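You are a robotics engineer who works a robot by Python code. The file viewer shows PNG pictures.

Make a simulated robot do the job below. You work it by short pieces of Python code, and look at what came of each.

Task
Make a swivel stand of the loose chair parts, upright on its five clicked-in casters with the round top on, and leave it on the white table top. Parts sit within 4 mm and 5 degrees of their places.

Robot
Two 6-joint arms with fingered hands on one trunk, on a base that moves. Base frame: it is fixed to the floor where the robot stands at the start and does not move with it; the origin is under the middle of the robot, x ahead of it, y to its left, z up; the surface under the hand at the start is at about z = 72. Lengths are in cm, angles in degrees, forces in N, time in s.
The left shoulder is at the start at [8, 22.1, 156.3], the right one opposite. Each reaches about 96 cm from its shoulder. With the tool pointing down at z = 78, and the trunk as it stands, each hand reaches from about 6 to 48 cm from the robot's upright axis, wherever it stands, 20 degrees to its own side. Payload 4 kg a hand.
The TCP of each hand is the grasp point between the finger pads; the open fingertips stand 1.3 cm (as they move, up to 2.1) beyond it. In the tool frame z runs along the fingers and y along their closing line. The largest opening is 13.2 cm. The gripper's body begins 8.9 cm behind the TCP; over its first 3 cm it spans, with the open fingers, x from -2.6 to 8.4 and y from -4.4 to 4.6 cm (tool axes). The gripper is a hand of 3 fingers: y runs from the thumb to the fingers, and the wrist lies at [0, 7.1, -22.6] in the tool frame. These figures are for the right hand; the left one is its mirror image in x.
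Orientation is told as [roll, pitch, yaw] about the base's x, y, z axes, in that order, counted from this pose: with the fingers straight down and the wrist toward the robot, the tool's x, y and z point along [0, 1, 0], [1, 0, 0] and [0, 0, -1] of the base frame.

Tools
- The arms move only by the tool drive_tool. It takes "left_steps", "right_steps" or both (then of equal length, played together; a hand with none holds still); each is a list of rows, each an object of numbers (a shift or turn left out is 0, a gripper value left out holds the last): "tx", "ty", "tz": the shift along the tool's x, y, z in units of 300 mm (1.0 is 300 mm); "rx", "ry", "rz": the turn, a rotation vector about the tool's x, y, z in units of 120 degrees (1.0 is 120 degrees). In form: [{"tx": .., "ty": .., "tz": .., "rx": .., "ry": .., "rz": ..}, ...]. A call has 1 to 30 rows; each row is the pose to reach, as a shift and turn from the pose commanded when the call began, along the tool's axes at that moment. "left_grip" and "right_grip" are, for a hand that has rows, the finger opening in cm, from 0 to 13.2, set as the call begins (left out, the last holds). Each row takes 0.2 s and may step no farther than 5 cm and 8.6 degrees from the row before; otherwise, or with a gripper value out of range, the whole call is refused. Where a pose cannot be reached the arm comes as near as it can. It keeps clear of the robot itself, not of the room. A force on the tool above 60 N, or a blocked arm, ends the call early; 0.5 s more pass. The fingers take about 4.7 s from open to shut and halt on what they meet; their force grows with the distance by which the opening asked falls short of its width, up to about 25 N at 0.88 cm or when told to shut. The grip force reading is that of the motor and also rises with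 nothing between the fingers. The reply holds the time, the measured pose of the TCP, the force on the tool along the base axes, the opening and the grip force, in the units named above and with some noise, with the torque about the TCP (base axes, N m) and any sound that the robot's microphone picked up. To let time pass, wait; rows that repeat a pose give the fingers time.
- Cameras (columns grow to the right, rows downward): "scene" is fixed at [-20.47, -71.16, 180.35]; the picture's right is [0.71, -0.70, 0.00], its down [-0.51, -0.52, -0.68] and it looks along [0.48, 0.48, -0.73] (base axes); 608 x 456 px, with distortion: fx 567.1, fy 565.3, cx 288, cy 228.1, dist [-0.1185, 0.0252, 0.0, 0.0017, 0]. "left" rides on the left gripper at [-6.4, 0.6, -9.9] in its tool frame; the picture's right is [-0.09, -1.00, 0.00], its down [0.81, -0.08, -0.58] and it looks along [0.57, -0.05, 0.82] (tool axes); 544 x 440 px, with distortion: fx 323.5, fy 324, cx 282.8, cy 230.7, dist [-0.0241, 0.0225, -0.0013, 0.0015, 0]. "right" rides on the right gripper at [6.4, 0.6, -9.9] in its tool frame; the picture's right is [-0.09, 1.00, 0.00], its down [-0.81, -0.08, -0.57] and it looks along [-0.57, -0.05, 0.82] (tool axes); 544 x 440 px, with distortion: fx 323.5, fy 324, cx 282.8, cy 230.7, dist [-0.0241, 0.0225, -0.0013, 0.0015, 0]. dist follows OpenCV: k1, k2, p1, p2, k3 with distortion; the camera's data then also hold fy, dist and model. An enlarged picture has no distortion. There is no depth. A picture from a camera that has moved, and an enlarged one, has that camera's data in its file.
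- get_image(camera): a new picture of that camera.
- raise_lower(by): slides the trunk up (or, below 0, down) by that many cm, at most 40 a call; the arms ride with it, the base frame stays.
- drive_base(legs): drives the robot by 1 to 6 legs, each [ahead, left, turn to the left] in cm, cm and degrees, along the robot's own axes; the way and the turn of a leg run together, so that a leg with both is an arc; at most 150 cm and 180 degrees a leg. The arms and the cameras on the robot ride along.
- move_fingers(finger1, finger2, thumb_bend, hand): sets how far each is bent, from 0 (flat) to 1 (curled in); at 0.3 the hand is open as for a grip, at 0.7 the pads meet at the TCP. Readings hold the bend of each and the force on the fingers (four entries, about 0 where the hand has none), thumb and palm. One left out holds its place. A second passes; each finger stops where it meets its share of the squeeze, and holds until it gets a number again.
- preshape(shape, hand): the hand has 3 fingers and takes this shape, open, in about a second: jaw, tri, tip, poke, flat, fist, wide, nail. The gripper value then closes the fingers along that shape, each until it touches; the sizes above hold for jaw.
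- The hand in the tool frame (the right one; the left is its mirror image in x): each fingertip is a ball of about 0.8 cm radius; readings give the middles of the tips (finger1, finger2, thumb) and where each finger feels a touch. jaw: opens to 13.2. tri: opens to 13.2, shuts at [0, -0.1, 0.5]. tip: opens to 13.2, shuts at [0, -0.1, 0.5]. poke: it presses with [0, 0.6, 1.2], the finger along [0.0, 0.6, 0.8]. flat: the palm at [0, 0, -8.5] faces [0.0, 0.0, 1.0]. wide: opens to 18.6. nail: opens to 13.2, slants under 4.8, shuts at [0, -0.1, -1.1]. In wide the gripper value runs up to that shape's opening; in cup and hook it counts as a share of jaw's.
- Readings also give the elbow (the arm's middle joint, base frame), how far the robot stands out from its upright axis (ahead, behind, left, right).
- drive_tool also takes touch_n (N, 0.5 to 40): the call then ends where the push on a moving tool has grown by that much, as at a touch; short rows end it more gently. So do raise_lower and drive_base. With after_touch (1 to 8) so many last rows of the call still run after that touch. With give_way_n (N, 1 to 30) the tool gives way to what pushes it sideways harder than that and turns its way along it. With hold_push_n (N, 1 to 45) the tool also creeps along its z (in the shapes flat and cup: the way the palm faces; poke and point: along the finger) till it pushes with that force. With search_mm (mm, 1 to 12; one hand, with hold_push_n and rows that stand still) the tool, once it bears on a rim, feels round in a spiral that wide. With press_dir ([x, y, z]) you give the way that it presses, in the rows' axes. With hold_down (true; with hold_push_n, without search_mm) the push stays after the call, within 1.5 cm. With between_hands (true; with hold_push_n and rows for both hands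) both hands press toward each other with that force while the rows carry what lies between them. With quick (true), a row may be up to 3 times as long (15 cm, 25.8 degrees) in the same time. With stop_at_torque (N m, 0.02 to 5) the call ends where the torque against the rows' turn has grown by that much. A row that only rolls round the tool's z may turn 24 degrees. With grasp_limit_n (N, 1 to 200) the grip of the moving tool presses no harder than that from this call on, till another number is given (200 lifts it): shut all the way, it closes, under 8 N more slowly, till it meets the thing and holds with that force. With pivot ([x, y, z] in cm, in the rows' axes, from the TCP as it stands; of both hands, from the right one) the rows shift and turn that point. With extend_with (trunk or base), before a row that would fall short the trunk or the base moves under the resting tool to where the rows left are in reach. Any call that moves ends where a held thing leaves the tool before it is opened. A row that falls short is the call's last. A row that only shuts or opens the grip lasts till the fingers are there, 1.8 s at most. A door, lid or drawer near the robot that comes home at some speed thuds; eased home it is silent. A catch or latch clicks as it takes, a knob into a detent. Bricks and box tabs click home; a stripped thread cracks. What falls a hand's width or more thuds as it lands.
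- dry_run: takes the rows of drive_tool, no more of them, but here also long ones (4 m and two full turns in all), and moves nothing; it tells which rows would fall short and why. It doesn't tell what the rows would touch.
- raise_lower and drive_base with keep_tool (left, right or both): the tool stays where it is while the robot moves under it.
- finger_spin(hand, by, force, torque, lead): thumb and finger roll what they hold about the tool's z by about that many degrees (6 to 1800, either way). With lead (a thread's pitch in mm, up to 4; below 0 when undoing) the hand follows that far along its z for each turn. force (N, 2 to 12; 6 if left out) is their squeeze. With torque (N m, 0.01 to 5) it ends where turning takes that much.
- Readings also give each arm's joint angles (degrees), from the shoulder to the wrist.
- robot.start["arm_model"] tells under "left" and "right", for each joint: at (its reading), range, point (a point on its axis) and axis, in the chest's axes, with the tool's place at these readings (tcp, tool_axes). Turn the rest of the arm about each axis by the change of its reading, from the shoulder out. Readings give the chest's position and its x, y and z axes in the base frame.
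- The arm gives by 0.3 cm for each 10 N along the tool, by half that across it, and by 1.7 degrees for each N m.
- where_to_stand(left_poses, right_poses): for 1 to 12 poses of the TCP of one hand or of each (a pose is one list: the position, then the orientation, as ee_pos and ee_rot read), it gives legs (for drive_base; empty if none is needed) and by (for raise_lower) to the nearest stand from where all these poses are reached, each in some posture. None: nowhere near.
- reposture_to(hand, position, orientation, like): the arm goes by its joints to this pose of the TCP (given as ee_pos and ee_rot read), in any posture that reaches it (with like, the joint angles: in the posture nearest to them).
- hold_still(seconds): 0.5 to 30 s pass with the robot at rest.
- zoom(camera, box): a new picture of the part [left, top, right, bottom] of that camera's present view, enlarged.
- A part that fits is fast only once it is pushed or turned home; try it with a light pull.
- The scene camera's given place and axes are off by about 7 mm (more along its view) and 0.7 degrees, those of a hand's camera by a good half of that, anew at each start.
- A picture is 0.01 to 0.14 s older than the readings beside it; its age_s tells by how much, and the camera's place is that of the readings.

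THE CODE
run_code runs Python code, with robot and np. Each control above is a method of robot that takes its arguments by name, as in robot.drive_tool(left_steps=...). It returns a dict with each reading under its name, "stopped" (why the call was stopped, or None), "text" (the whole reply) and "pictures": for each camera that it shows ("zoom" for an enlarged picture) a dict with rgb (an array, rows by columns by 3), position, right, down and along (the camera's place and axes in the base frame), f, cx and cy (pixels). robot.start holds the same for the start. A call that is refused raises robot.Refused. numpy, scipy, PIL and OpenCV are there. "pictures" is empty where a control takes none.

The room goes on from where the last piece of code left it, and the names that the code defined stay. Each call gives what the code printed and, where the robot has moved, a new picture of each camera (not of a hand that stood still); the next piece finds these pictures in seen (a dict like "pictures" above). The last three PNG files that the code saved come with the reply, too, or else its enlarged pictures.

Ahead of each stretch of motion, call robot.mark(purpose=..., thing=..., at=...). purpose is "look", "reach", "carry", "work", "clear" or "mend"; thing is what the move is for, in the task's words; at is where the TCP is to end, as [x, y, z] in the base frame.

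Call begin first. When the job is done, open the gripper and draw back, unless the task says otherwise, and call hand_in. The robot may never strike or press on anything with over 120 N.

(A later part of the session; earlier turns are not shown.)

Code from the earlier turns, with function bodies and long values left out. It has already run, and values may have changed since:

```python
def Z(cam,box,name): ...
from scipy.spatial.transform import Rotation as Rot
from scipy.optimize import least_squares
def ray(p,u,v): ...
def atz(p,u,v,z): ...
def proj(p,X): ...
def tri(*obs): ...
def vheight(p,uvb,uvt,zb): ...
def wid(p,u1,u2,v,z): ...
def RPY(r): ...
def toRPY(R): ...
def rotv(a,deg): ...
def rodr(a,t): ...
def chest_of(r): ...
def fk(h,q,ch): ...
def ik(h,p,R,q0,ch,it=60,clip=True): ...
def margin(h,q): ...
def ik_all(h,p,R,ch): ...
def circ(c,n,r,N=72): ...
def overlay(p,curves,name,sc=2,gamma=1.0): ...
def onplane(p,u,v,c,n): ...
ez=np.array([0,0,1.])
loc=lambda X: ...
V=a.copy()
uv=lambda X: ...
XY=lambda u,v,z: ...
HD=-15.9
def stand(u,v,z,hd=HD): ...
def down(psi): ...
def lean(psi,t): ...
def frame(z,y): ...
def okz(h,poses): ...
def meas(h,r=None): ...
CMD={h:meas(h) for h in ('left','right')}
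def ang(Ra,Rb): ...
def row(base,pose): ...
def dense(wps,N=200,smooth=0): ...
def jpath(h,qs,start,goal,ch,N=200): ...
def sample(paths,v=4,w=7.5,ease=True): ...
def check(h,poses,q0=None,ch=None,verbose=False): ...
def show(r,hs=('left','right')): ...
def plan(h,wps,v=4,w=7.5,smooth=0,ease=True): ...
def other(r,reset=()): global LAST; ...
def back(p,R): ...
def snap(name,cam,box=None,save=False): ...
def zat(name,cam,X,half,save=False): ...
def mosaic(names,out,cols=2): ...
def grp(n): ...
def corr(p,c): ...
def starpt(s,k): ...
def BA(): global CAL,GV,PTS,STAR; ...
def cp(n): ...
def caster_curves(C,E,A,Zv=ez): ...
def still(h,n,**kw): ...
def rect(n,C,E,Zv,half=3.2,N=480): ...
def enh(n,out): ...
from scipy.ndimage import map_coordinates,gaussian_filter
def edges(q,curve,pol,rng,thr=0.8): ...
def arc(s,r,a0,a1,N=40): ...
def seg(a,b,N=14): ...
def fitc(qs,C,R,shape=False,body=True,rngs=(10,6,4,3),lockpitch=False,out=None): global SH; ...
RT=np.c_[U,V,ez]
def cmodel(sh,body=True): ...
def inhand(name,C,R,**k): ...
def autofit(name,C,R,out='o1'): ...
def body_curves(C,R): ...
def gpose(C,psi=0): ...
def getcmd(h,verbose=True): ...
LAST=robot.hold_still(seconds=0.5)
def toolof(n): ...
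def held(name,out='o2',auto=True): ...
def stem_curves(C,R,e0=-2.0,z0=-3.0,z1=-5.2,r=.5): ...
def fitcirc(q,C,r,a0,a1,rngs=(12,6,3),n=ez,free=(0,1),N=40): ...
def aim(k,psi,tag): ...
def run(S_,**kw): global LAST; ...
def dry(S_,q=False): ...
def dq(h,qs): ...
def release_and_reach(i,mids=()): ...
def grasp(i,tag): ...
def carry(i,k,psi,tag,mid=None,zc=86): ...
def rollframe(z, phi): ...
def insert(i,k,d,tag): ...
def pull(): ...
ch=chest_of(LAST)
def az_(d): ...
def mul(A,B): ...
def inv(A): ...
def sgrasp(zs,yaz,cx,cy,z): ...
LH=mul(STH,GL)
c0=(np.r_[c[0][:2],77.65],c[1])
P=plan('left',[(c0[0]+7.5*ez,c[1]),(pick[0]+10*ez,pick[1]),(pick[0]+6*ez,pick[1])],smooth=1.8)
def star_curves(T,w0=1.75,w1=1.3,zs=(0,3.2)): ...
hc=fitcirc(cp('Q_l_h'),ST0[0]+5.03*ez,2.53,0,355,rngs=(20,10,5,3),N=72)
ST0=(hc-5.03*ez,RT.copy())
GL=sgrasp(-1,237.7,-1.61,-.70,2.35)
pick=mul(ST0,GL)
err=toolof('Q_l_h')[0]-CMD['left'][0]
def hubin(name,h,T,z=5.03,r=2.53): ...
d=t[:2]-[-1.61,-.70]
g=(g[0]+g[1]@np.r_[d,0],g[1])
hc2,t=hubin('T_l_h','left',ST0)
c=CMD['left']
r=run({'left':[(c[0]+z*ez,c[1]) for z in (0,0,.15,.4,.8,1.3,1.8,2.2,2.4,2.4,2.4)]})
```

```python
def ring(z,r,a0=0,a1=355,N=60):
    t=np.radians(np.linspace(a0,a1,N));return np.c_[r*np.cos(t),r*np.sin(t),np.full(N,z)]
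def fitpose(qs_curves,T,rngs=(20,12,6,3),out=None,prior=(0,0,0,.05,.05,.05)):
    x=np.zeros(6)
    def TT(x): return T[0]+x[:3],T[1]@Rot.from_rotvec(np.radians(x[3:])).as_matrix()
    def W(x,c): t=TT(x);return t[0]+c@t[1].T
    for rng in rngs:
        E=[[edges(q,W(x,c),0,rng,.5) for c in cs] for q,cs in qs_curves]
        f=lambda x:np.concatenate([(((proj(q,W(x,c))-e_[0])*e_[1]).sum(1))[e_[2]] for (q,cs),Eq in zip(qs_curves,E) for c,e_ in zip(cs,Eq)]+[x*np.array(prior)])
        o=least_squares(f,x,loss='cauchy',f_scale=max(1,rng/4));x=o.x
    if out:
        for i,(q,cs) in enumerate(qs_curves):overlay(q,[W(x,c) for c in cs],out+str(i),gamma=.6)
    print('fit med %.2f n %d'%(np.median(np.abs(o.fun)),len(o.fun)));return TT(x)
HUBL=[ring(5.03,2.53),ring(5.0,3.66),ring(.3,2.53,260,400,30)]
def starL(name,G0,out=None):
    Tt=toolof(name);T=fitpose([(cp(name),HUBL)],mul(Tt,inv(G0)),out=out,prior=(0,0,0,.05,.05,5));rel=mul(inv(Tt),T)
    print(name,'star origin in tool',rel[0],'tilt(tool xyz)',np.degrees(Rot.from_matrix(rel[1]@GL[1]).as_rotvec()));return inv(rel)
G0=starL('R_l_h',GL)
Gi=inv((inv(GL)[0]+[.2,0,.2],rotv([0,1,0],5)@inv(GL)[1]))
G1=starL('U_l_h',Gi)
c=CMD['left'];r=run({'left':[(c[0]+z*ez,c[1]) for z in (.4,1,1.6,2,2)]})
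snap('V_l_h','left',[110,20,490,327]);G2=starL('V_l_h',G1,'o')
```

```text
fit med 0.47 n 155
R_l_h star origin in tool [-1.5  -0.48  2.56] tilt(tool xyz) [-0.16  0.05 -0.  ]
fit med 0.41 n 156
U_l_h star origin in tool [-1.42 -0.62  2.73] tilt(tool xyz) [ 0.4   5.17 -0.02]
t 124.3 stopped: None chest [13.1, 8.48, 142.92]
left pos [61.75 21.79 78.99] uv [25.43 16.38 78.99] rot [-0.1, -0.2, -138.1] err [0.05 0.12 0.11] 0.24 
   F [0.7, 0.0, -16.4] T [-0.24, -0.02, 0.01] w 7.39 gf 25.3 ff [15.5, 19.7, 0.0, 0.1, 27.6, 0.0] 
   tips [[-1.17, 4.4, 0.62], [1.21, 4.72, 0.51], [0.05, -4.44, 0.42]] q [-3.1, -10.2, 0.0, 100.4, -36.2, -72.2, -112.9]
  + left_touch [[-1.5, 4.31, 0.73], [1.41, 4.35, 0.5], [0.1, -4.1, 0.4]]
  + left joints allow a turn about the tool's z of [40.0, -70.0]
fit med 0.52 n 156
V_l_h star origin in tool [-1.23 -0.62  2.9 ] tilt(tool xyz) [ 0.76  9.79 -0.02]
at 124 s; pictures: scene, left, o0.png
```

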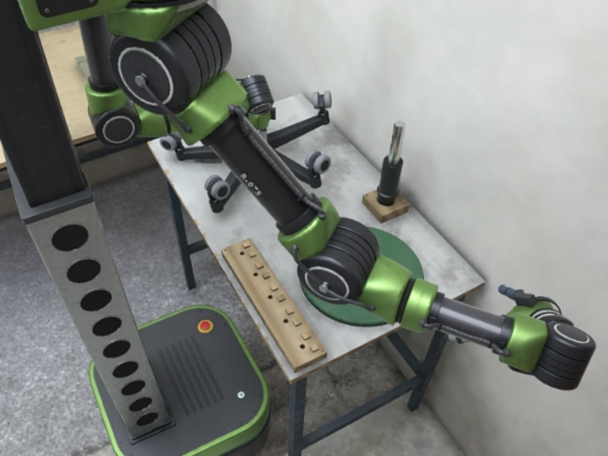

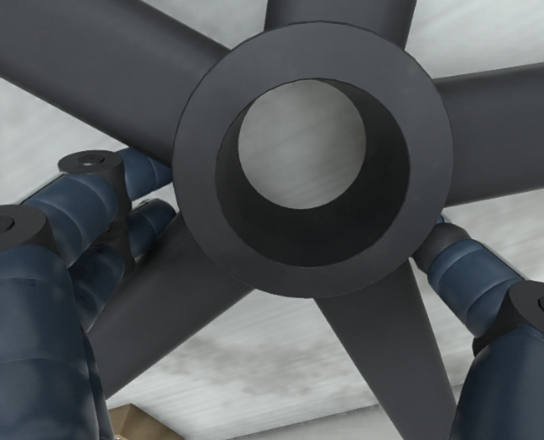

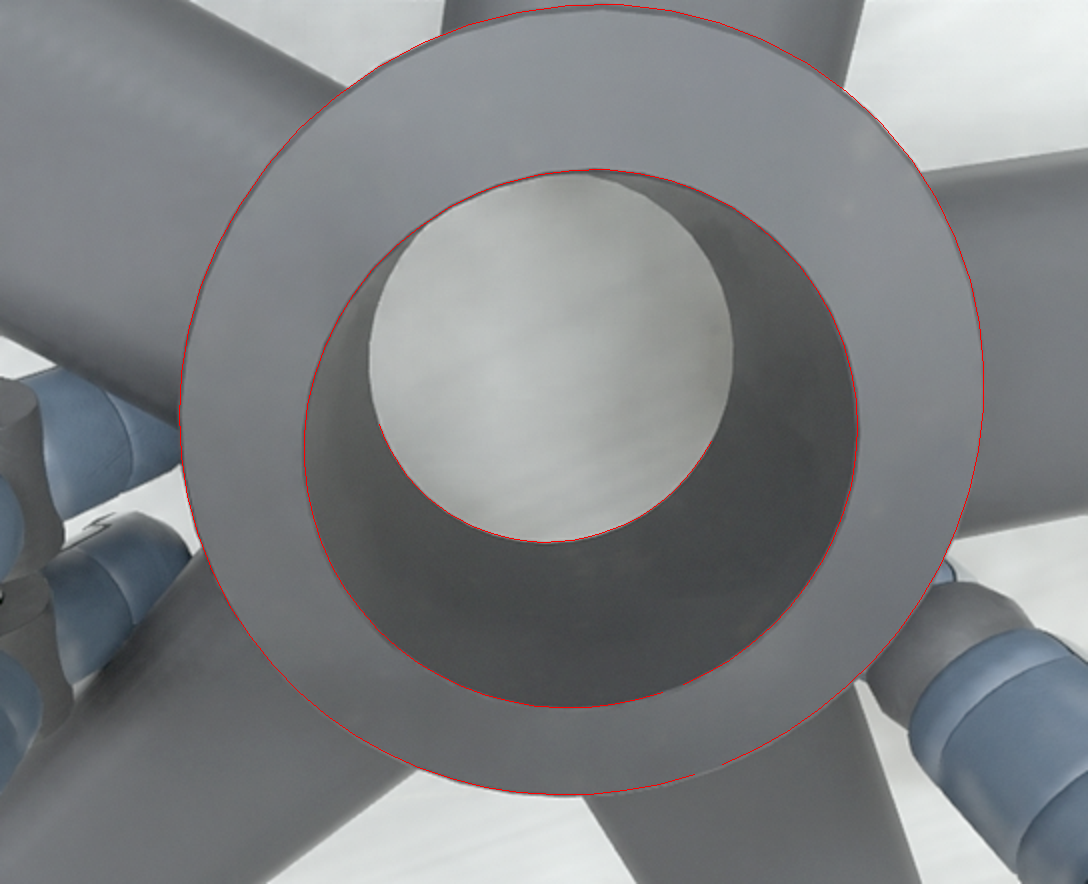

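```python
robot.mark(purpose='mend',thing='star base',at=list(pick[0]))
c=CMD['left'];r=run({'left':[(c[0]-z*ez,c[1]) for z in (.5,1.4,2.3,3.1,3.7,4.1,4.4,4.6)]})
print(r['left_bend'])
r=other(robot.move_fingers(finger1=.7,finger2=.7,thumb_bend=.7,hand='left'));print(r['left_bend'])
snap('W_l_h','left',[110,20,490,327]);G2=starL('W_l_h',GL)
```

```text
t 126.2 stopped: None chest [13.06, 8.6, 142.88]
left pos [61.75 21.92 74.59] uv [25.4  16.51 74.59] rot [-0.5, -0.4, -138.2] err [0.05 0.25 0.31] 0.64 
   F [-1.1, 2.9, -7.1] T [-0.09, 0.53, 0.0] w 7.43 gf 25.2 ff [16.5, 19.3, 0.0, 0.0, 27.8, 0.1] 
   tips [[-1.17, 4.42, 0.42], [1.18, 4.86, 0.65], [-0.05, -4.54, 0.41]] q [-2.9, -8.6, 0.0, 91.6, -37.7, -66.7, -108.7]
  + left_touch [[-1.59, 4.23, 0.46], [1.4, 4.38, 0.53], [0.1, -4.1, 0.42]]
  + left joints allow a turn about the tool's z of [40.0, -90.0]
[0.48, 0.46, 0.48]
t 127.1 stopped: None chest [13.02, 8.57, 142.97]
left pos [61.85 21.77 74.91] uv [25.54 16.39 74.91] rot [-0.3, 0.2, -138.2] err [0.15 0.1  0.63] 0.36 
   F [-2.7, 1.3, -2.4] T [0.11, 0.23, -0.01] w 7.6 gf 22.9 ff [12.4, 14.4, 0.0, 0.0, 19.2, 0.0] 
   tips [[-1.27, 4.44, 0.59], [1.2, 4.75, 0.65], [0.1, -4.56, 0.65]] q [-3.1, -8.7, 0.0, 91.8, -38.2, -66.7, -108.3]
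right pos [ 44.46 -54.7   96.52] uv [ 29.76 -61.92  96.52] rot [-49.0, 0.7, 171.9] err [-0.08  0.01  0.06] 0.15 
   F [-0.1, -0.9, 0.2] T [0.02, 0.01, -0.02] w 13.19 gf 0.1 ff [0.0, 0.1, 0.0, 0.0, 0.0, 0.0] 
   tips [[1.12, 7.42, 0.55], [-1.18, 7.38, 0.49], [-0.05, -7.51, 0.35]] q [53.3, 35.9, 0.0, 54.7, 59.9, -101.8, 144.0]
  + left_mean force [-2.26, 2.07, -4.18]
  + left_touch [[-1.63, 4.35, 0.65], [1.54, 4.39, 0.7], [0.12, -4.13, 0.6]]
  + right_mean force [-0.09, -0.06, -0.16]
[0.48, 0.45, 0.42]
fit med 0.36 n 156
W_l_h star origin in tool [-1.64 -0.57  2.81] tilt(tool xyz) [-0.21  0.32 -0.  ]
at 127 s; pictures: scene, left, 318_zoom.png
```

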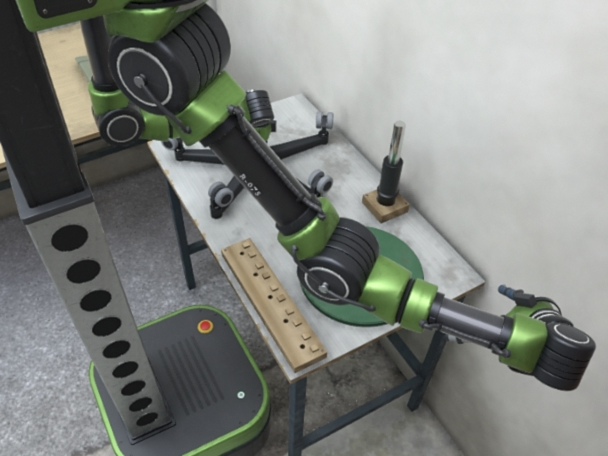

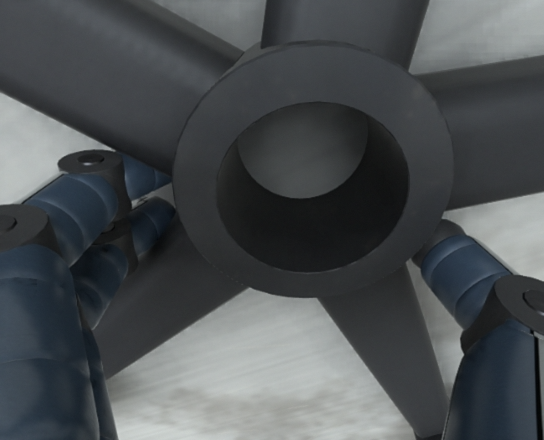

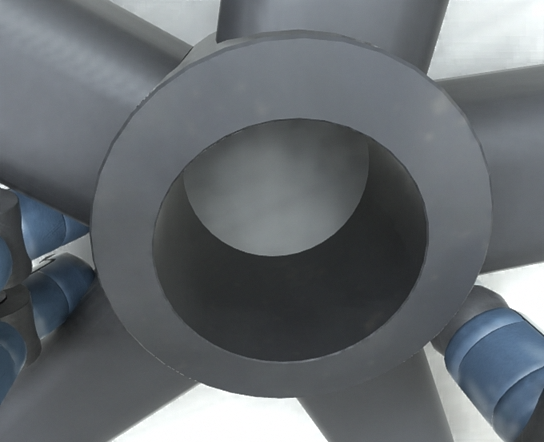

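```python
def tipring(k,z,cam,T,half=70,r=1.58):
    c=22.48*az_(72*k);dv=T[1].T@(cam-T[0])-c;a0=np.degrees(np.arctan2(dv[1],dv[0]));return c+ring(z,r,a0-half,a0+half,24)
snap('X_s1','scene',[270,105,370,180]);snap('X_s2','scene',[150,125,270,225]);snap('X_s3','scene',[270,150,370,225])
def scfit(T,lst,z=0.05):
    return fitpose([(cp(n),[tipring(k,z,cp(n)['position'],T) for k in ks]) for n,ks in lst],T,rngs=(12,6,3),prior=(0,0,100,100,100,0))
def yawof(T): return np.degrees(Rot.from_matrix(RT.T@T[1]).as_rotvec())
Ta=scfit((XY(24.74,17.6,72.05),RT),[('z1',[0,1,2,4]),('za',[1])]);print('start',uv(Ta[0]),yawof(Ta),STAR[3]-216-HD)
Tb=scfit(ST0,[('X_s1',[2]),('X_s2',[4,0]),('X_s3',[1])]);print('now',uv(Tb[0]),yawof(Tb))
print('left sees',uv(mul(toolof('W_l_h'),inv(G2))[0]))
GL2=sgrasp(-1,120.6,1.73,-.75,2.3);GR2=sgrasp(1,48.6,-1.73,-.75,3.0)
for phi in (-38,-45):
    STH=(XY(23,0,108),rollframe(-V,phi)@GL2[1].T);LH=mul(STH,GL2);RH=mul(STH,GR2)
    print(phi,ik_all('left',*LH,ch)[0].round(0),ik_all('right',*RH,ch)[0].round(0),ik_all('right',RH[0]-11*RH[1][:,2],RH[1],ch)[0].round(0),'g in L',LH[1].T@-ez,'g in R',RH[1].T@-ez)
```

```text
fit med 0.20 n 79
start [24.78 17.73 72.05] [-0.    0.   -0.05] -0.10662598022995518
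fit med 0.00 n 6
now [24.42 17.78 72.05] [0. 0. 0.]
left sees [24.31 17.67 71.95]
-38 [ 25. -12.   0. 102. 114. -81. 146.] [-19.   2.   0.  86. 127. -89.  62.] [  -2.   -1.    0.   90.  128. -102.   73.] g in L [-0.79  0.62  0.  ] g in R [-0.34  0.94  0.  ]
-45 [ 24. -10.   0. 100. 117. -84. 139.] [-18.   4.   0.  86. 125. -93.  58.] [  -2.    1.    0.   90.  126. -105.   68.] g in L [-0.71  0.71  0.  ] g in R [-0.45  0.89  0.  ]
at 127 s; pictures: 320_zoom.png, 321_zoom.png, 322_zoom.png
```

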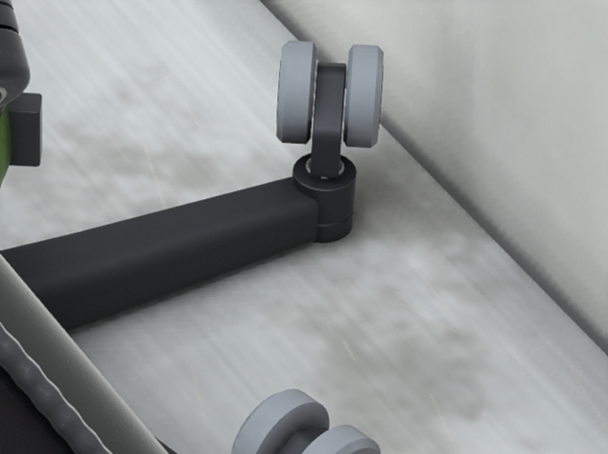

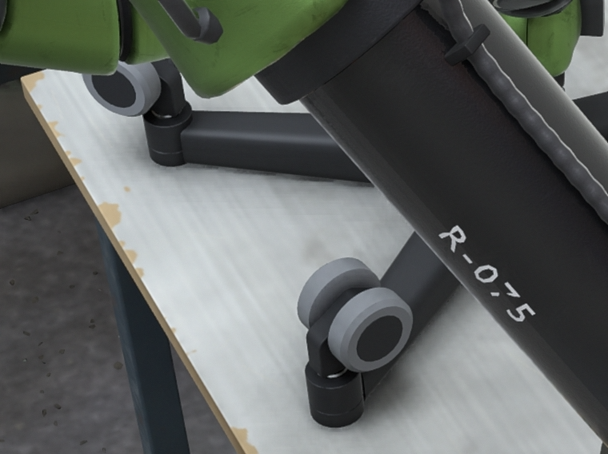

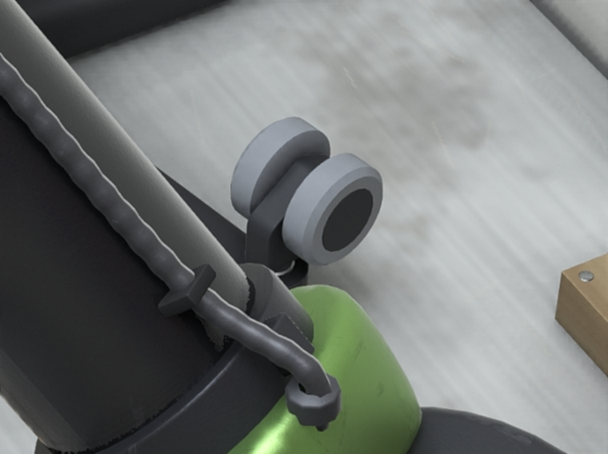

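```python
def fitpose(qs_curves,T,rngs=(20,12,6,3),out=None,prior=(0,0,0,.05,.05,.05)):
    x=np.zeros(6)
    def TT(x): return T[0]+x[:3],T[1]@Rot.from_rotvec(np.radians(x[3:])).as_matrix()
    def W(x,c): t=TT(x);return t[0]+c@t[1].T
    for rng in rngs:
        E=[[edges(q,W(x,c),0,rng,.5) for c in cs] for q,cs in qs_curves]
        f=lambda x:np.concatenate([(((proj(q,W(x,c))-e_[0])*e_[1]).sum(1))[e_[2]] for (q,cs),Eq in zip(qs_curves,E) for c,e_ in zip(cs,Eq)]+[x*(np.array(prior)+.05)])
        x=least_squares(f,x,loss='soft_l1',f_scale=max(1,rng/4)).x
        o=least_squares(f,x,loss='cauchy',f_scale=max(1,rng/4));x=o.x
    if out:
        for i,(q,cs) in enumerate(qs_curves):overlay(q,[W(x,c) for c in cs],out+str(i),gamma=.6)
    print('fit med %.2f n %d'%(np.median(np.abs(o.fun)),len(o.fun)));return TT(x)
Tb=scfit(ST0,[('X_s1',[2]),('X_s2',[4,0])]);print('now',uv(Tb[0]),yawof(Tb))
```

```text
fit med 0.00 n 6
now [24.42 17.78 72.05] [0. 0. 0.]
at 127 s; pictures: none, as the robot has not moved
```

```python
print({k:v for k,v in cp('X_s1').items() if k not in('rgb','r')});print(ST0,CAL)
for n,k in (('X_s1',2),('X_s2',4),('X_s2',0)):
    c_=ST0[0]+tipring(k,.05,cp(n)['position'],ST0)@ST0[1].T;print(proj(cp(n),c_)[[0,12,-1]])
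```

```text
{'position': array([-20.57, -70.66, 180.26]), 'right': array([ 0.71, -0.7 ,  0.01]), 'down': array([-0.52, -0.53, -0.68]), 'along': array([ 0.48,  0.48, -0.74]), 'f': 3383.4, 'cx': 111.7, 'cy': 742.3, 'age_s': 0.04, 'cam': 'scene'}
(array([61.15, 23.41, 72.05]), array([[ 0.96,  0.27,  0.  ],
       [-0.27,  0.96,  0.  ],
       [ 0.  ,  0.  ,  1.  ]])) {'scene': array([-0.43, -0.15,  0.27, -0.38,  0.4 , -0.21]), 'left': array([-0.07,  0.37,  0.4 ,  0.11,  0.01,  0.1 ]), 'right': array([-0.24, -0.08, -0.12, -0.06,  0.13,  0.09])}
[[-561.04  333.38]
 [-526.4   342.22]
 [-499.99  324.4 ]]
[[751.85 357.16]
 [777.11 370.83]
 [801.05 360.  ]]
[[790.28  82.07]
 [812.91  93.2 ]
 [834.37  84.67]]
at 127 s; pictures: none, as the robot has not moved
```

```python
Tb=scfit(ST0,[('X_s1',[0]),('X_s2',[2,3])]);print('now',uv(Tb[0]),yawof(Tb))
ST1=(XY(24.33,17.68,72.05),Tb[1]);pick=mul(ST1,GL2);hov=(pick[0]+7*ez,pick[1])
CMD['left']=getcmd('left');c=CMD['left'];up=(c[0]+7*ez,c[1]);ch=chest_of(LAST)
Pa=plan('left',[up],v=2.5)['left'];qa=check('left',Pa);qb=ik_all('left',*hov,ch)[0]
Pb=sample({'left':jpath('left',[qa,qb],up,hov,ch)},4,8.4)['left'];check('left',Pb,qa)
print(np.array([uv(p) for p,R in Pb])[::3], min((p+R@[0,y,1.4])[2] for p,R in Pb for y in (-7,7)));dry({'left':Pa+Pb})
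```

```text
fit med 0.06 n 70
now [24.39 17.87 72.05] [ 0.   -0.   -0.42]
cmd [61.69 21.66 74.28] [   0.      0.03 -138.21] vs tracked [-0.02 -0.01  0.01] 0.03 meas-cmd [0.16 0.11 0.63] 0.34 res 0.03
left rows 5 margin 40 err 0.00 maxstep 4 end q [  -3.  -10.    0.  103.  -36.  -75. -115.]
left rows 33 margin 27 err 0.00 maxstep 7 end q [ 23.  -6.   0. 100.  40. -88.  99.]
[[25.71 15.86 81.19]
 [28.09 13.67 81.09]
 [30.91 12.61 81.86]
 [33.49 13.02 83.  ]
 [35.37 14.71 84.01]
 [36.2  17.18 84.49]
 [35.84 19.8  84.27]
 [34.35 21.85 83.42]
 [32.   22.77 82.27]
 [29.2  22.24 81.3 ]
 [26.44 20.3  81.1 ]] 77.92096915003792
left hand would fall short: row 23, 24, 25, 26, 27, 28, 29, 30 (row 23: joint 6 at its end (1 is at the shoulder); short by 0.9 cm and 127.0 degrees; another posture of the arm reaches the last pose; with extend_with the robot looks for a place from which the rows are in reach)
at 127 s; pictures: scene
```

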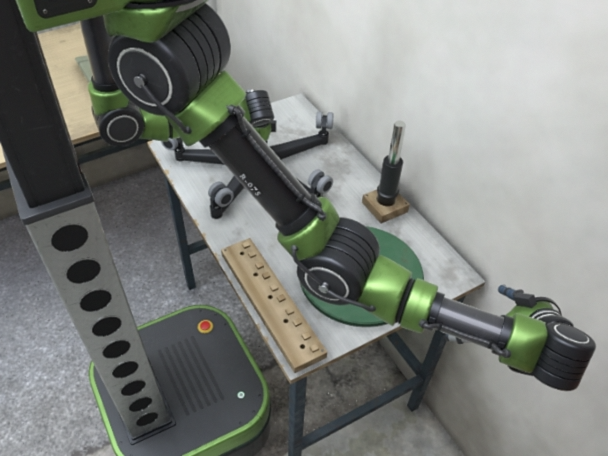

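```python
hov=(pick[0]+7.5*ez,pick[1]);up=(c[0]+7.5*ez,c[1])
Pa=plan('left',[up],v=2.5)['left'];qa=check('left',Pa);qb=ik_all('left',*hov,ch)[0]
Pb=sample({'left':jpath('left',[qa,qb],up,hov,ch)},4,8.4)['left'];PP=Pa+Pb;n=len(PP);print(n,ang(c[1],PP[n//2][1]),ang(PP[n//2-1][1],PP[-1][1]))
robot.mark(purpose='mend',thing='star base',at=list(pick[0]))
r=run({'left':[(c[0]+.3*ez,c[1])]*5},left_grip=11.4);assert r['left_gripper_width']>10
r=run({'left':PP[1:]});assert not r['stopped']
snap('Y_l_h','left',[150,50,450,293]);hc=fitcirc(cp('Y_l_h'),ST1[0]+5.03*ez,2.53,0,355,rngs=(20,10,5,3),N=72)
snap('Y_s1','scene',[270,105,370,180]);snap('Y_s2','scene',[150,125,270,225]);Tb=scfit(ST0,[('Y_s1',[0]),('Y_s2',[2,3])]);print('now',uv(Tb[0]),yawof(Tb))
overlay(cp('Y_l_h'),star_curves((hc-5.03*ez,Tb[1]),1.8,1.3,(0,3.7)),'o1',gamma=.6)
```

```text
left rows 5 margin 39 err 0.00 maxstep 4 end q [  -3.  -10.    0.  104.  -36.  -76. -115.]
38 115.92120147621296 147.50767455629358
t 128.5 stopped: None chest [13.03, 8.52, 142.97]
left pos [61.64 21.78 74.65] uv [25.33 16.35 74.65] rot [0.0, -0.2, -138.2] err [-0.05  0.12  0.07] 0.23 
   F [0.1, 0.1, 0.5] T [0.01, -0.01, 0.02] w 11.49 gf 0.2 ff [0.0, 0.0, 0.0, 0.0, 0.0, 0.0] 
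   tips [[-1.2, 6.44, 0.57], [1.27, 6.49, 0.54], [-0.02, -6.58, 0.46]] q [-2.9, -9.0, 0.0, 91.9, -37.8, -66.3, -108.3]
  + left_mean force [-0.04, 0.44, 0.56]
  + right_mean force [-0.02, 0.12, 0.31]
  + left joints allow a turn about the tool's z of [40.0, -90.0]
t 137.0 stopped: None chest [13.04, 8.55, 142.97]
left pos [62.5  24.55 81.82] uv [25.4  19.24 81.82] rot [0.2, -0.2, 104.3] err [-0.03  0.06 -0.03] 0.28 
   F [0.6, -0.6, -0.2] T [-0.02, 0.02, -0.02] w 11.47 gf 0.0 ff [0.0, 0.1, 0.1, 0.0, 0.0, 0.1] 
   tips [[-1.2, 6.44, 0.57], [1.27, 6.49, 0.54], [-0.02, -6.58, 0.46]] q [22.9, -6.1, 0.0, 101.3, 39.5, -89.1, 99.5]
  + left joints allow a turn about the tool's z of [40.0, -60.0]
circle [24.26 17.84 77.08] shift [-0.07  0.16  0.  ] med 0.52 n 72
fit med 0.07 n 70
now [24.39 17.87 72.05] [ 0.   -0.   -0.42]
at 137 s; pictures: scene, left, o1.png
```

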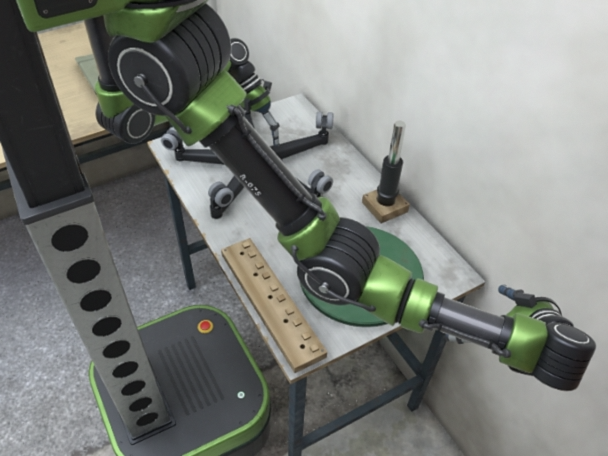

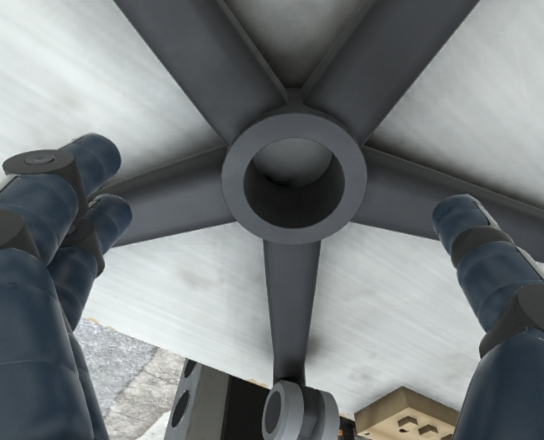

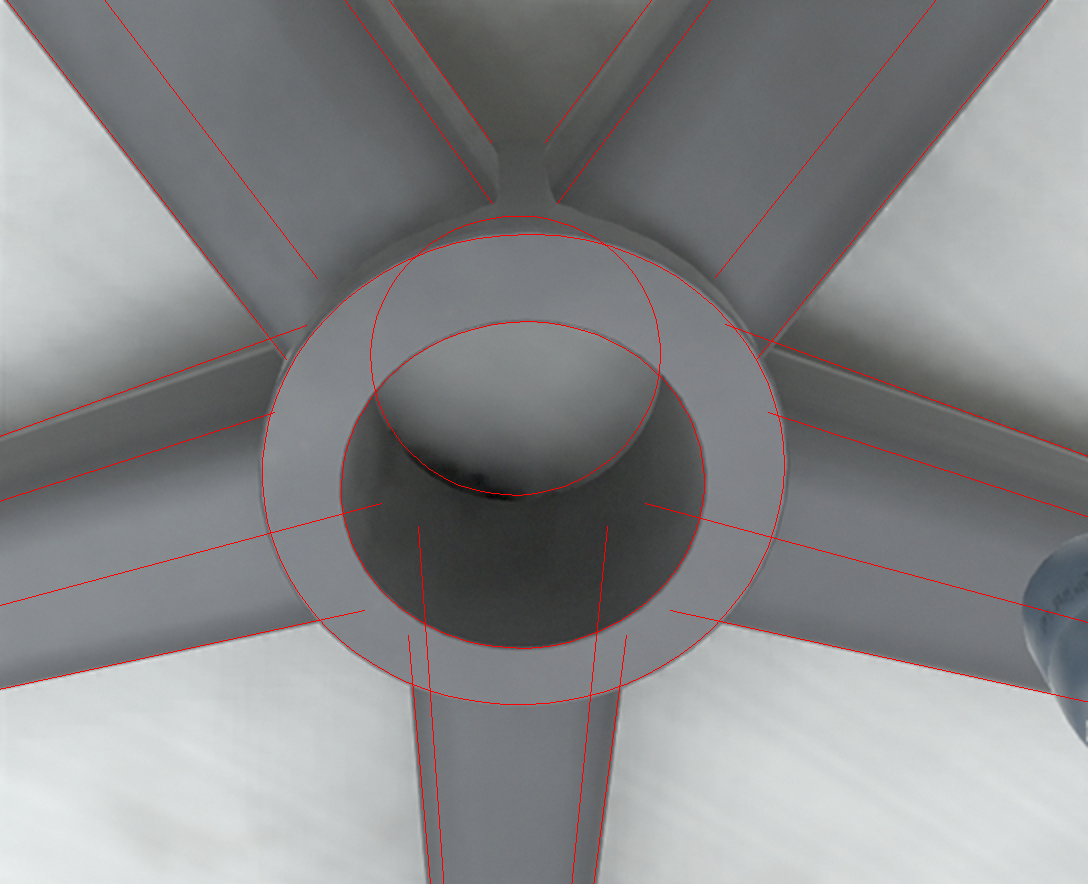

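```python
GL2=sgrasp(-1,123.5,1.53,-.72,2.3);GR2=sgrasp(1,51.5,-1.53,-.72,3.0)
ST1=(hc-5.03*ez,Tb[1]);pick=mul(ST1,GL2);err=toolof('Y_l_h')[0]-CMD['left'][0];g=(pick[0]-err,pick[1])
robot.mark(purpose='reach',thing='star base',at=list(pick[0]))
r=run(plan('left',[(g[0]+4*ez,g[1]),g],v=1.8,smooth=1),left_grip=12)
HB=[140,130,460,389]
def hubin(name,h,T,z=5.03,r=2.53):
    snap(name,h,HB);q=cp(name);hc=fitcirc(q,T[0]+z*ez,r,0,355,rngs=(20,10,5,3),N=72);p,R=toolof(name);print('hub in tool',R.T@(hc-p));return hc,R.T@(hc-p)
def HUBC(T,q):
    dv=T[1].T@(q['position']-T[0]);a0=np.degrees(np.arctan2(dv[1],dv[0]))+180
    cs=[ring(5.03,2.53),ring(5.0,3.66,a0-100,a0+100)]
    for k in range(5):
        a_=az_(72*k);b_=az_(72*k+90)
        for s in (-1,1):
            facing=(dv-1.8*s*b_)@(s*b_)>0;z=0 if facing else 3.7
            A=3.2*a_+s*1.8*b_+z*ez;B=21*a_+s*1.3*b_+z*.7*ez;cs.append(seg(A+(B-A)*.1,A+(B-A)*.5,14))
    return cs
def starL(name,G0,out=None,rngs=(20,12,6,3)):
    Tt=toolof(name);q=cp(name);T=mul(Tt,inv(G0));T=fitpose([(q,HUBC(T,q))],T,out=out,rngs=rngs);rel=mul(inv(Tt),T)
    print(name,'star origin in tool',rel[0],'tilt(tool xyz)',np.degrees(Rot.from_matrix(rel[1]@GL2[1]).as_rotvec()));return inv(rel)
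snap('Z1l_h','left',HB);G=starL('Z1l_h',GL2)
d=inv(G)[0][:2]-[1.53,-.72];assert np.abs(d).max()<.5 and np.abs(r['left_force']).max()<3
g=(g[0]+g[1]@np.r_[d,0],g[1]);r=run({'left':[g]*11},left_grip=0,grasp_limit_n=200)
snap('Z2l_h','left',HB);G=starL('Z2l_h',GL2,'o')
```

```text
t 139.0 stopped: None chest [13.03, 8.55, 142.97]
left pos [62.3  24.62 74.42] uv [25.19 19.26 74.42] rot [0.1, -0.1, 107.0] err [-0.06  0.04  0.22] 0.23 
   F [-0.2, 0.4, 0.4] T [0.0, 0.04, 0.01] w 12.07 gf 0.1 ff [0.1, 0.0, 0.0, 0.0, 0.0, 0.1] 
   tips [[-1.22, 6.85, 0.49], [1.24, 6.8, 0.48], [-0.06, -6.81, 0.42]] q [23.0, -5.3, 0.0, 87.6, 40.5, -77.4, 93.0]
  + left joints allow a turn about the tool's z of [70.0, -60.0]
fit med 0.49 n 157
Z1l_h star origin in tool [ 1.67 -0.69  2.35] tilt(tool xyz) [ 0.04  0.58 -0.31]
t 141.7 stopped: None chest [13.14, 8.49, 142.89]
left pos [62.34 24.6  74.42] uv [25.23 19.25 74.42] rot [0.0, -0.2, 106.7] err [0.12 0.03 0.22] 0.52 
   F [4.0, -1.7, 0.0] T [0.1, 0.05, -0.17] w 7.53 gf 25.2 ff [13.0, 11.8, 0.0, 0.0, 25.6, 0.0] 
   tips [[-1.24, 4.63, 0.48], [1.25, 4.7, 0.47], [-0.05, -4.7, 0.38]] q [22.9, -5.3, 0.0, 87.7, 40.3, -77.5, 93.0]
  + left_mean force [1.67, 0.24, 0.01]
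  + left_touch [[-1.49, 4.21, 0.54], [1.6, 4.51, 0.54], [-0.03, -4.21, 0.29]]
  + right_mean force [-0.06, 0.12, 0.14]
  + left joints allow a turn about the tool's z of [70.0, -60.0]
fit med 0.51 n 155
Z2l_h star origin in tool [ 1.68 -0.67  2.33] tilt(tool xyz) [ 0.25  0.5  -0.46]
at 142 s; pictures: scene, left, o0.png
```

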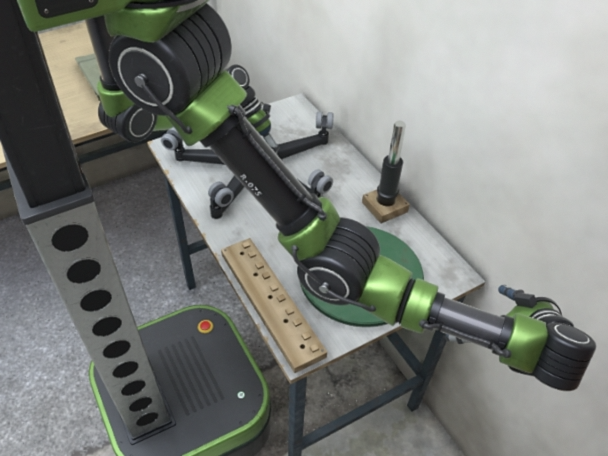

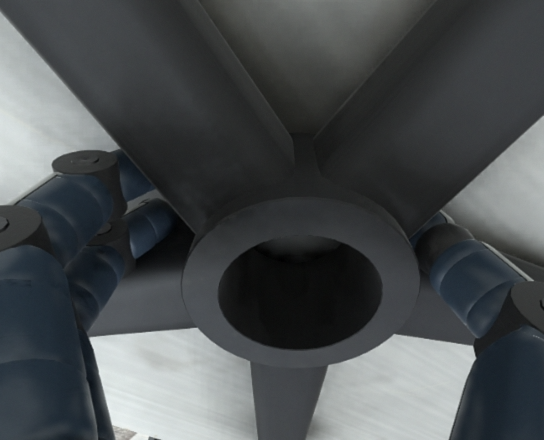

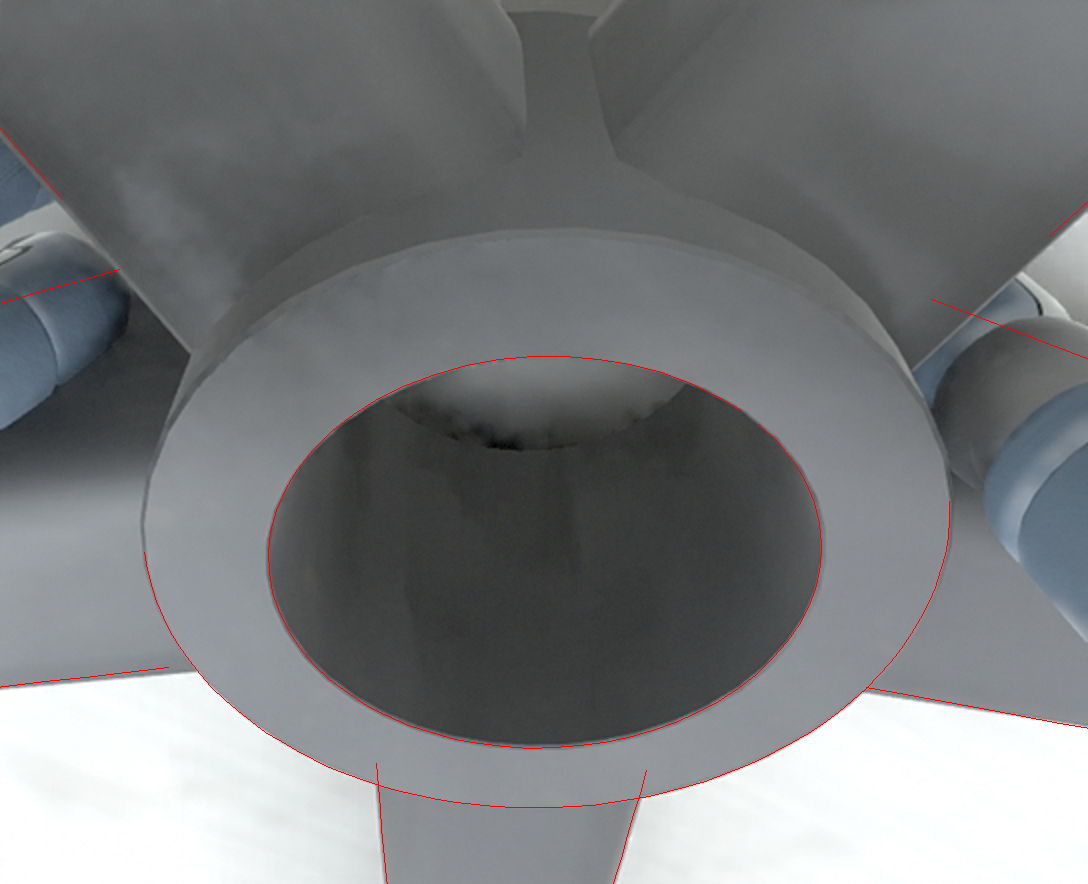

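```python
robot.mark(purpose='carry',thing='star base',at=list(LH[0]))
c=CMD['left'];r=run({'left':[(c[0]+z*ez,c[1]) for z in (.2,.45,.7,1.1,1.6,2.1,2.5,2.7,2.7,2.7)]})
Gi=inv((inv(G)[0]+[-.1,0,.15],rotv([0,1,0],-3)@inv(G)[1]))
snap('Z3l_h','left',HB);G1=starL('Z3l_h',Gi,'o',rngs=(30,20,12,6,3))
```

```text
t 143.8 stopped: None chest [13.16, 8.56, 142.89]
left pos [62.13 24.61 76.89] uv [25.03 19.2  76.89] rot [-0.2, -0.1, 107.0] err [-0.09  0.04 -0.01] 0.29 
   F [-0.6, 0.9, -17.0] T [0.08, -0.13, -0.05] w 7.5 gf 25.4 ff [18.3, 14.6, 0.1, 0.0, 26.8, 0.0] 
   tips [[-1.24, 4.63, 0.48], [1.21, 4.62, 0.63], [-0.05, -4.64, 0.43]] q [23.0, -6.8, 0.0, 93.8, 39.7, -80.9, 95.9]
  + left_mean force [0.34, 0.04, -16.09]
  + left_touch [[-1.3, 4.26, 0.44], [1.63, 4.33, 0.65], [-0.08, -4.09, 0.27]]
  + right_mean force [0.07, -0.06, -0.13]
  + left joints allow a turn about the tool's z of [60.0, -60.0]
fit med 0.65 n 160
Z3l_h star origin in tool [ 1.51 -0.69  2.6 ] tilt(tool xyz) [ 0.93 -5.09 -0.91]
at 144 s; pictures: scene, left, o0.png
```

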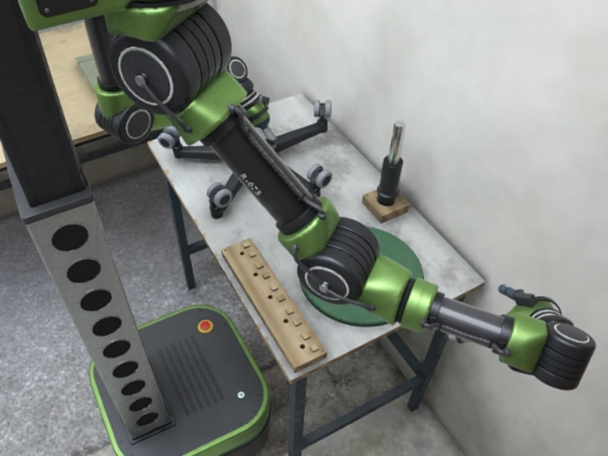

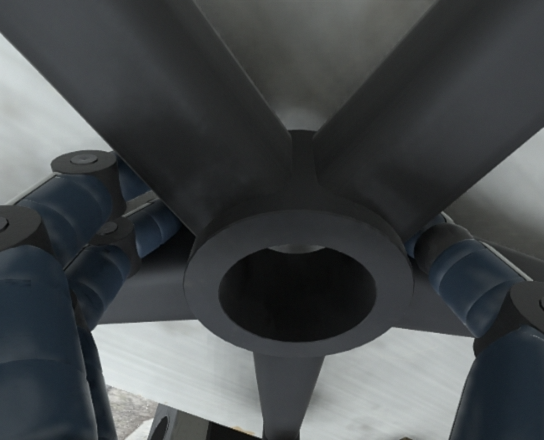

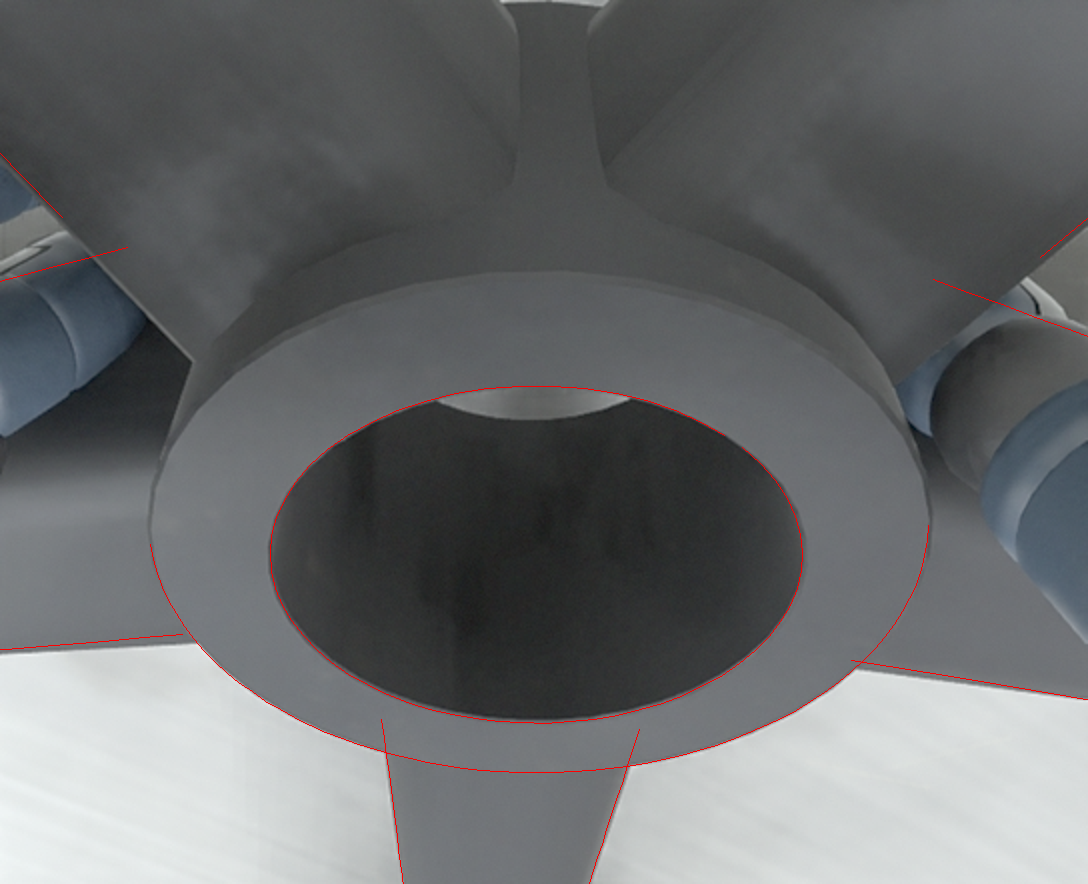

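```python
def tiltax(gaz): return RT@az_(gaz+90)   # positive turn lowers the side at azimuth gaz
def starpts(T):
    P=[]
    for k in range(5):
        a_=az_(72*k);P+=[np.r_[24.1*a_[:2],0,0],np.r_[22.5*a_[:2],6.3,4.2],np.r_[12*a_[:2],2,2.5],np.r_[18*a_[:2],1.7,2.2]]
    P=np.array(P);return T[0]+P[:,:3]@T[1].T,P[:,3]
def report(T): P,rr=starpts(T);print('tip heights',(P[::4,2]-72).round(1),'axis',RT.T@T[1][:,2],'at',uv(T[0]))
report(mul(toolof('Z3l_h'),inv(G1)))
c=CMD['left'];g=(c[0]+1.0*ez,rotv(tiltax(45),10)@c[1])
P=plan('left',[g],w=1.6)['left'];check('left',P);r=run({'left':P+[g]})
best=[]
def starL2(name,G0,tilts=(0,-3,-6,-9)):
    q=cp(name);im=gaussian_filter(q['rgb'].astype(float).mean(2),1.5);Gs=gaussian_filter(np.minimum(np.hypot(*np.gradient(im)),2),1.5);res=[]
    for t in tilts:
        piv=np.array([0,0,.5]);Q=rotv([0,1,0],t);rel=inv(G0);Gi=inv((piv+Q@(rel[0]-piv),Q@rel[1]));Gx=starL(name,Gi,rngs=(24,12,6,3));T=mul(toolof(name),inv(Gx))
        p=proj(q,T[0]+np.vstack(HUBC(T,q))@T[1].T);res.append((map_coordinates(Gs,[p[:,1],p[:,0]],order=1).mean(),t,Gx))
    Gx=max(res,key=lambda a:a[0])[2];return starL(name,Gx,'o',rngs=(4,3))
snap('Z4l_h','left',HB);G2=starL2('Z4l_h',G1);report(mul(toolof('Z4l_h'),inv(G2)))
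snap('Z4r_s','right',[170,130,380,250],True)
```

```text
tip heights [4.4 3.9 1.4 0.3 2.2] axis [-0.08 -0.04  1.  ] at [24.03 17.85 74.44]
left rows 8 margin 26 err 0.01 maxstep 1 end q [ 25.  -1.   0.  88.  43. -89. 101.]
t 145.8 stopped: None chest [13.18, 8.57, 142.89]
left pos [62.26 24.7  77.77] uv [25.13 19.32 77.77] rot [9.6, 1.9, 107.3] err [ 0.04  0.13 -0.13] 0.25 
   F [-0.3, -0.1, -16.8] T [0.11, -0.22, 0.01] w 7.5 gf 24.7 ff [20.6, 17.7, 0.0, 0.0, 28.1, 0.0] 
   tips [[-1.24, 4.77, 0.58], [1.17, 4.51, 0.61], [0.01, -4.47, 0.38]] q [25.3, -1.2, 0.0, 88.4, 42.9, -89.5, 100.6]
  + left_touch [[-1.36, 4.3, 0.51], [1.61, 4.45, 1.0], [0.01, -4.13, 0.4]]
  + left joints allow a turn about the tool's z of [40.0, -60.0]
fit med 0.46 n 166
Z4l_h star origin in tool [ 1.14 -0.68  2.96] tilt(tool xyz) [  2.45 -14.53  -1.36]
fit med 0.45 n 167
Z4l_h star origin in tool [ 1.14 -0.68  2.96] tilt(tool xyz) [  2.44 -14.52  -1.35]
fit med 0.46 n 167
Z4l_h star origin in tool [ 1.14 -0.68  2.96] tilt(tool xyz) [  2.43 -14.52  -1.35]
fit med 0.44 n 167
Z4l_h star origin in tool [ 1.14 -0.68  2.96] tilt(tool xyz) [  2.44 -14.53  -1.36]
fit med 0.50 n 164
Z4l_h star origin in tool [ 1.15 -0.68  2.97] tilt(tool xyz) [  2.46 -14.51  -1.33]
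tip heights [5.9 3.6 0.8 1.3 4.5] axis [-0.11  0.02  0.99] at [24.11 17.78 75.23]
at 146 s; pictures: scene, left, o0.png, Z4r_s.png
```

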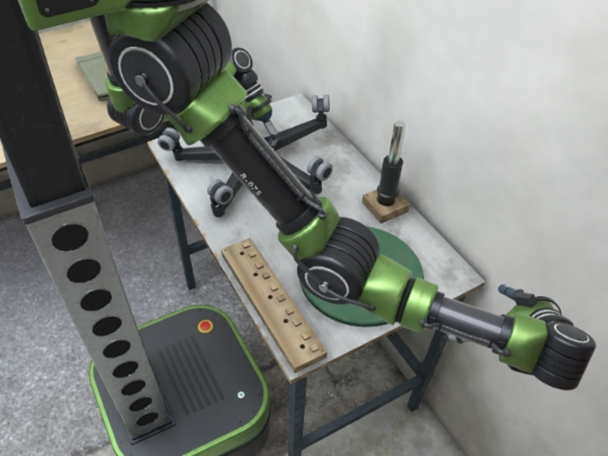

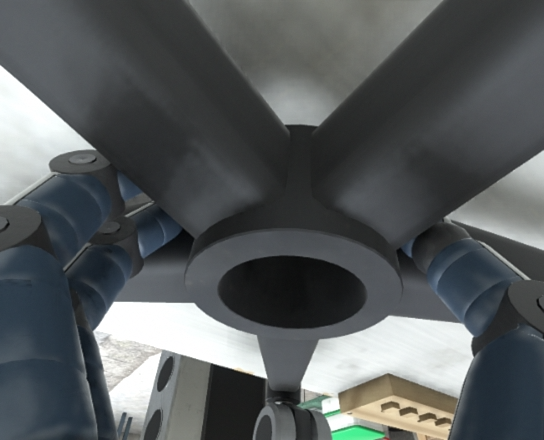

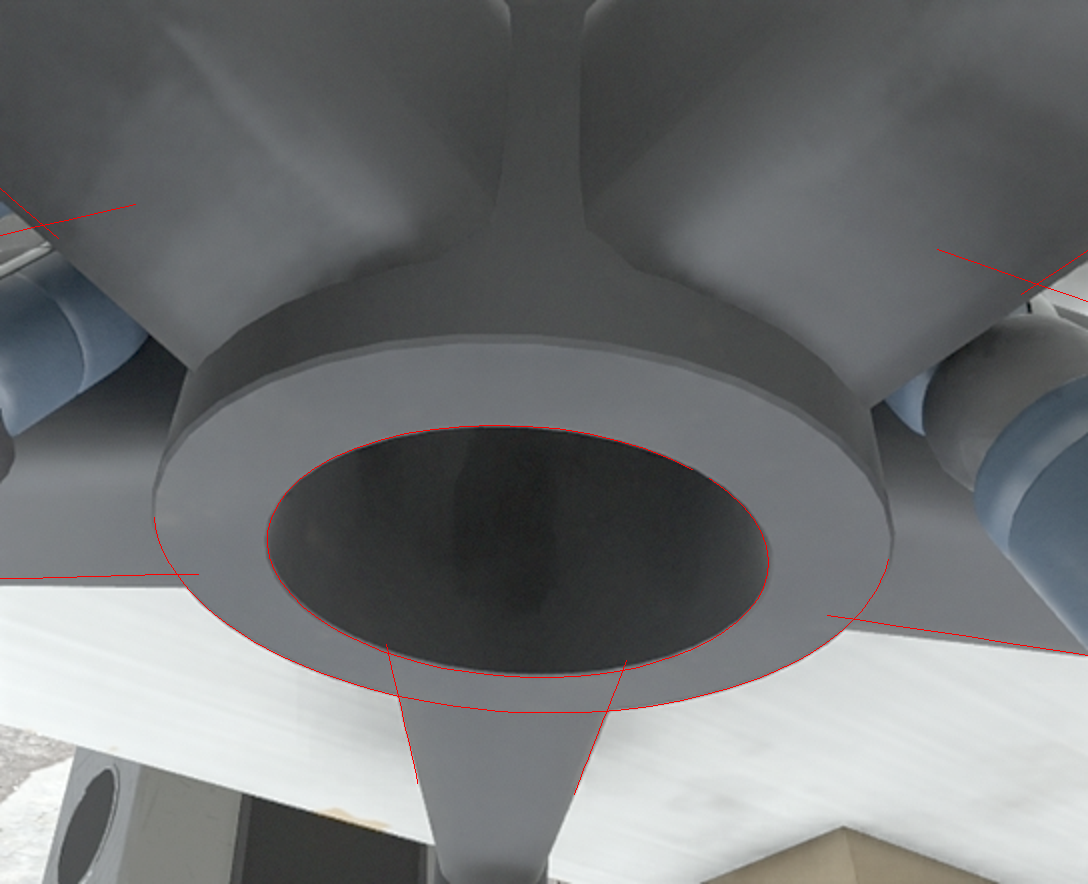

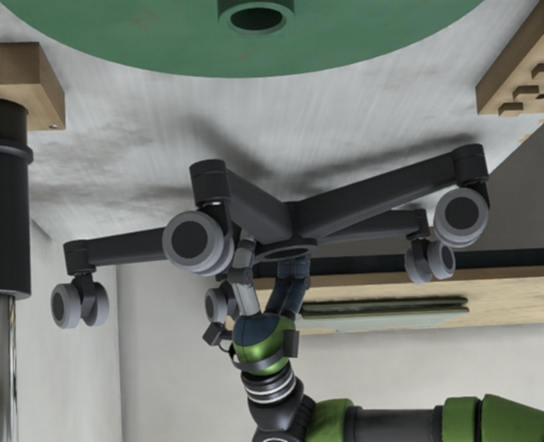

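```python
snap('Z5l_h','left',HB);G3=starL('Z5l_h',G2)
LAST=robot.hold_still(seconds=1.0);show(LAST,['left'])
snap('Z6l_h','left',HB);G3=starL('Z6l_h',G3);report(mul(toolof('Z6l_h'),inv(G3)))
snap('Z6r_s','right',[170,130,380,250]);T=mul(toolof('Z6l_h'),inv(G3))
overlay(cp('Z6r_s'),[T[0]+(22.48*az_(72*k)+ring(z,1.58))@T[1].T for k in range(5) for z in (0,3.4)],'o1',gamma=.7)
```

```text
fit med 0.46 n 165
Z5l_h star origin in tool [ 1.15 -0.69  2.97] tilt(tool xyz) [  2.44 -14.51  -1.34]
t 146.8 stopped: None chest [13.17, 8.57, 142.89]
left pos [62.26 24.7  77.78] uv [25.13 19.32 77.78] rot [9.6, 1.9, 107.3] err [ 0.04  0.13 -0.12] 0.25 
   F [-0.6, 0.3, -16.0] T [0.13, -0.18, 0.02] w 7.5 gf 25.2 ff [20.7, 17.7, 0.1, 0.0, 28.0, 0.0] 
   tips [[-1.24, 4.77, 0.58], [1.17, 4.51, 0.61], [0.01, -4.47, 0.38]] q [25.3, -1.2, 0.0, 88.4, 42.9, -89.5, 100.6]
  + left_mean force [-0.18, -0.02, -16.38]
  + left_touch [[-1.43, 4.38, 0.53], [1.53, 4.44, 0.99], [-0.02, -4.1, 0.44]]
  + right_mean force [0.29, 0.2, 0.25]
fit med 0.47 n 166
Z6l_h star origin in tool [ 1.16 -0.69  2.98] tilt(tool xyz) [  2.45 -14.59  -1.36]
tip heights [5.9 3.6 0.8 1.3 4.5] axis [-0.11  0.02  0.99] at [24.11 17.78 75.23]
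at 147 s; pictures: scene, o1.png
```

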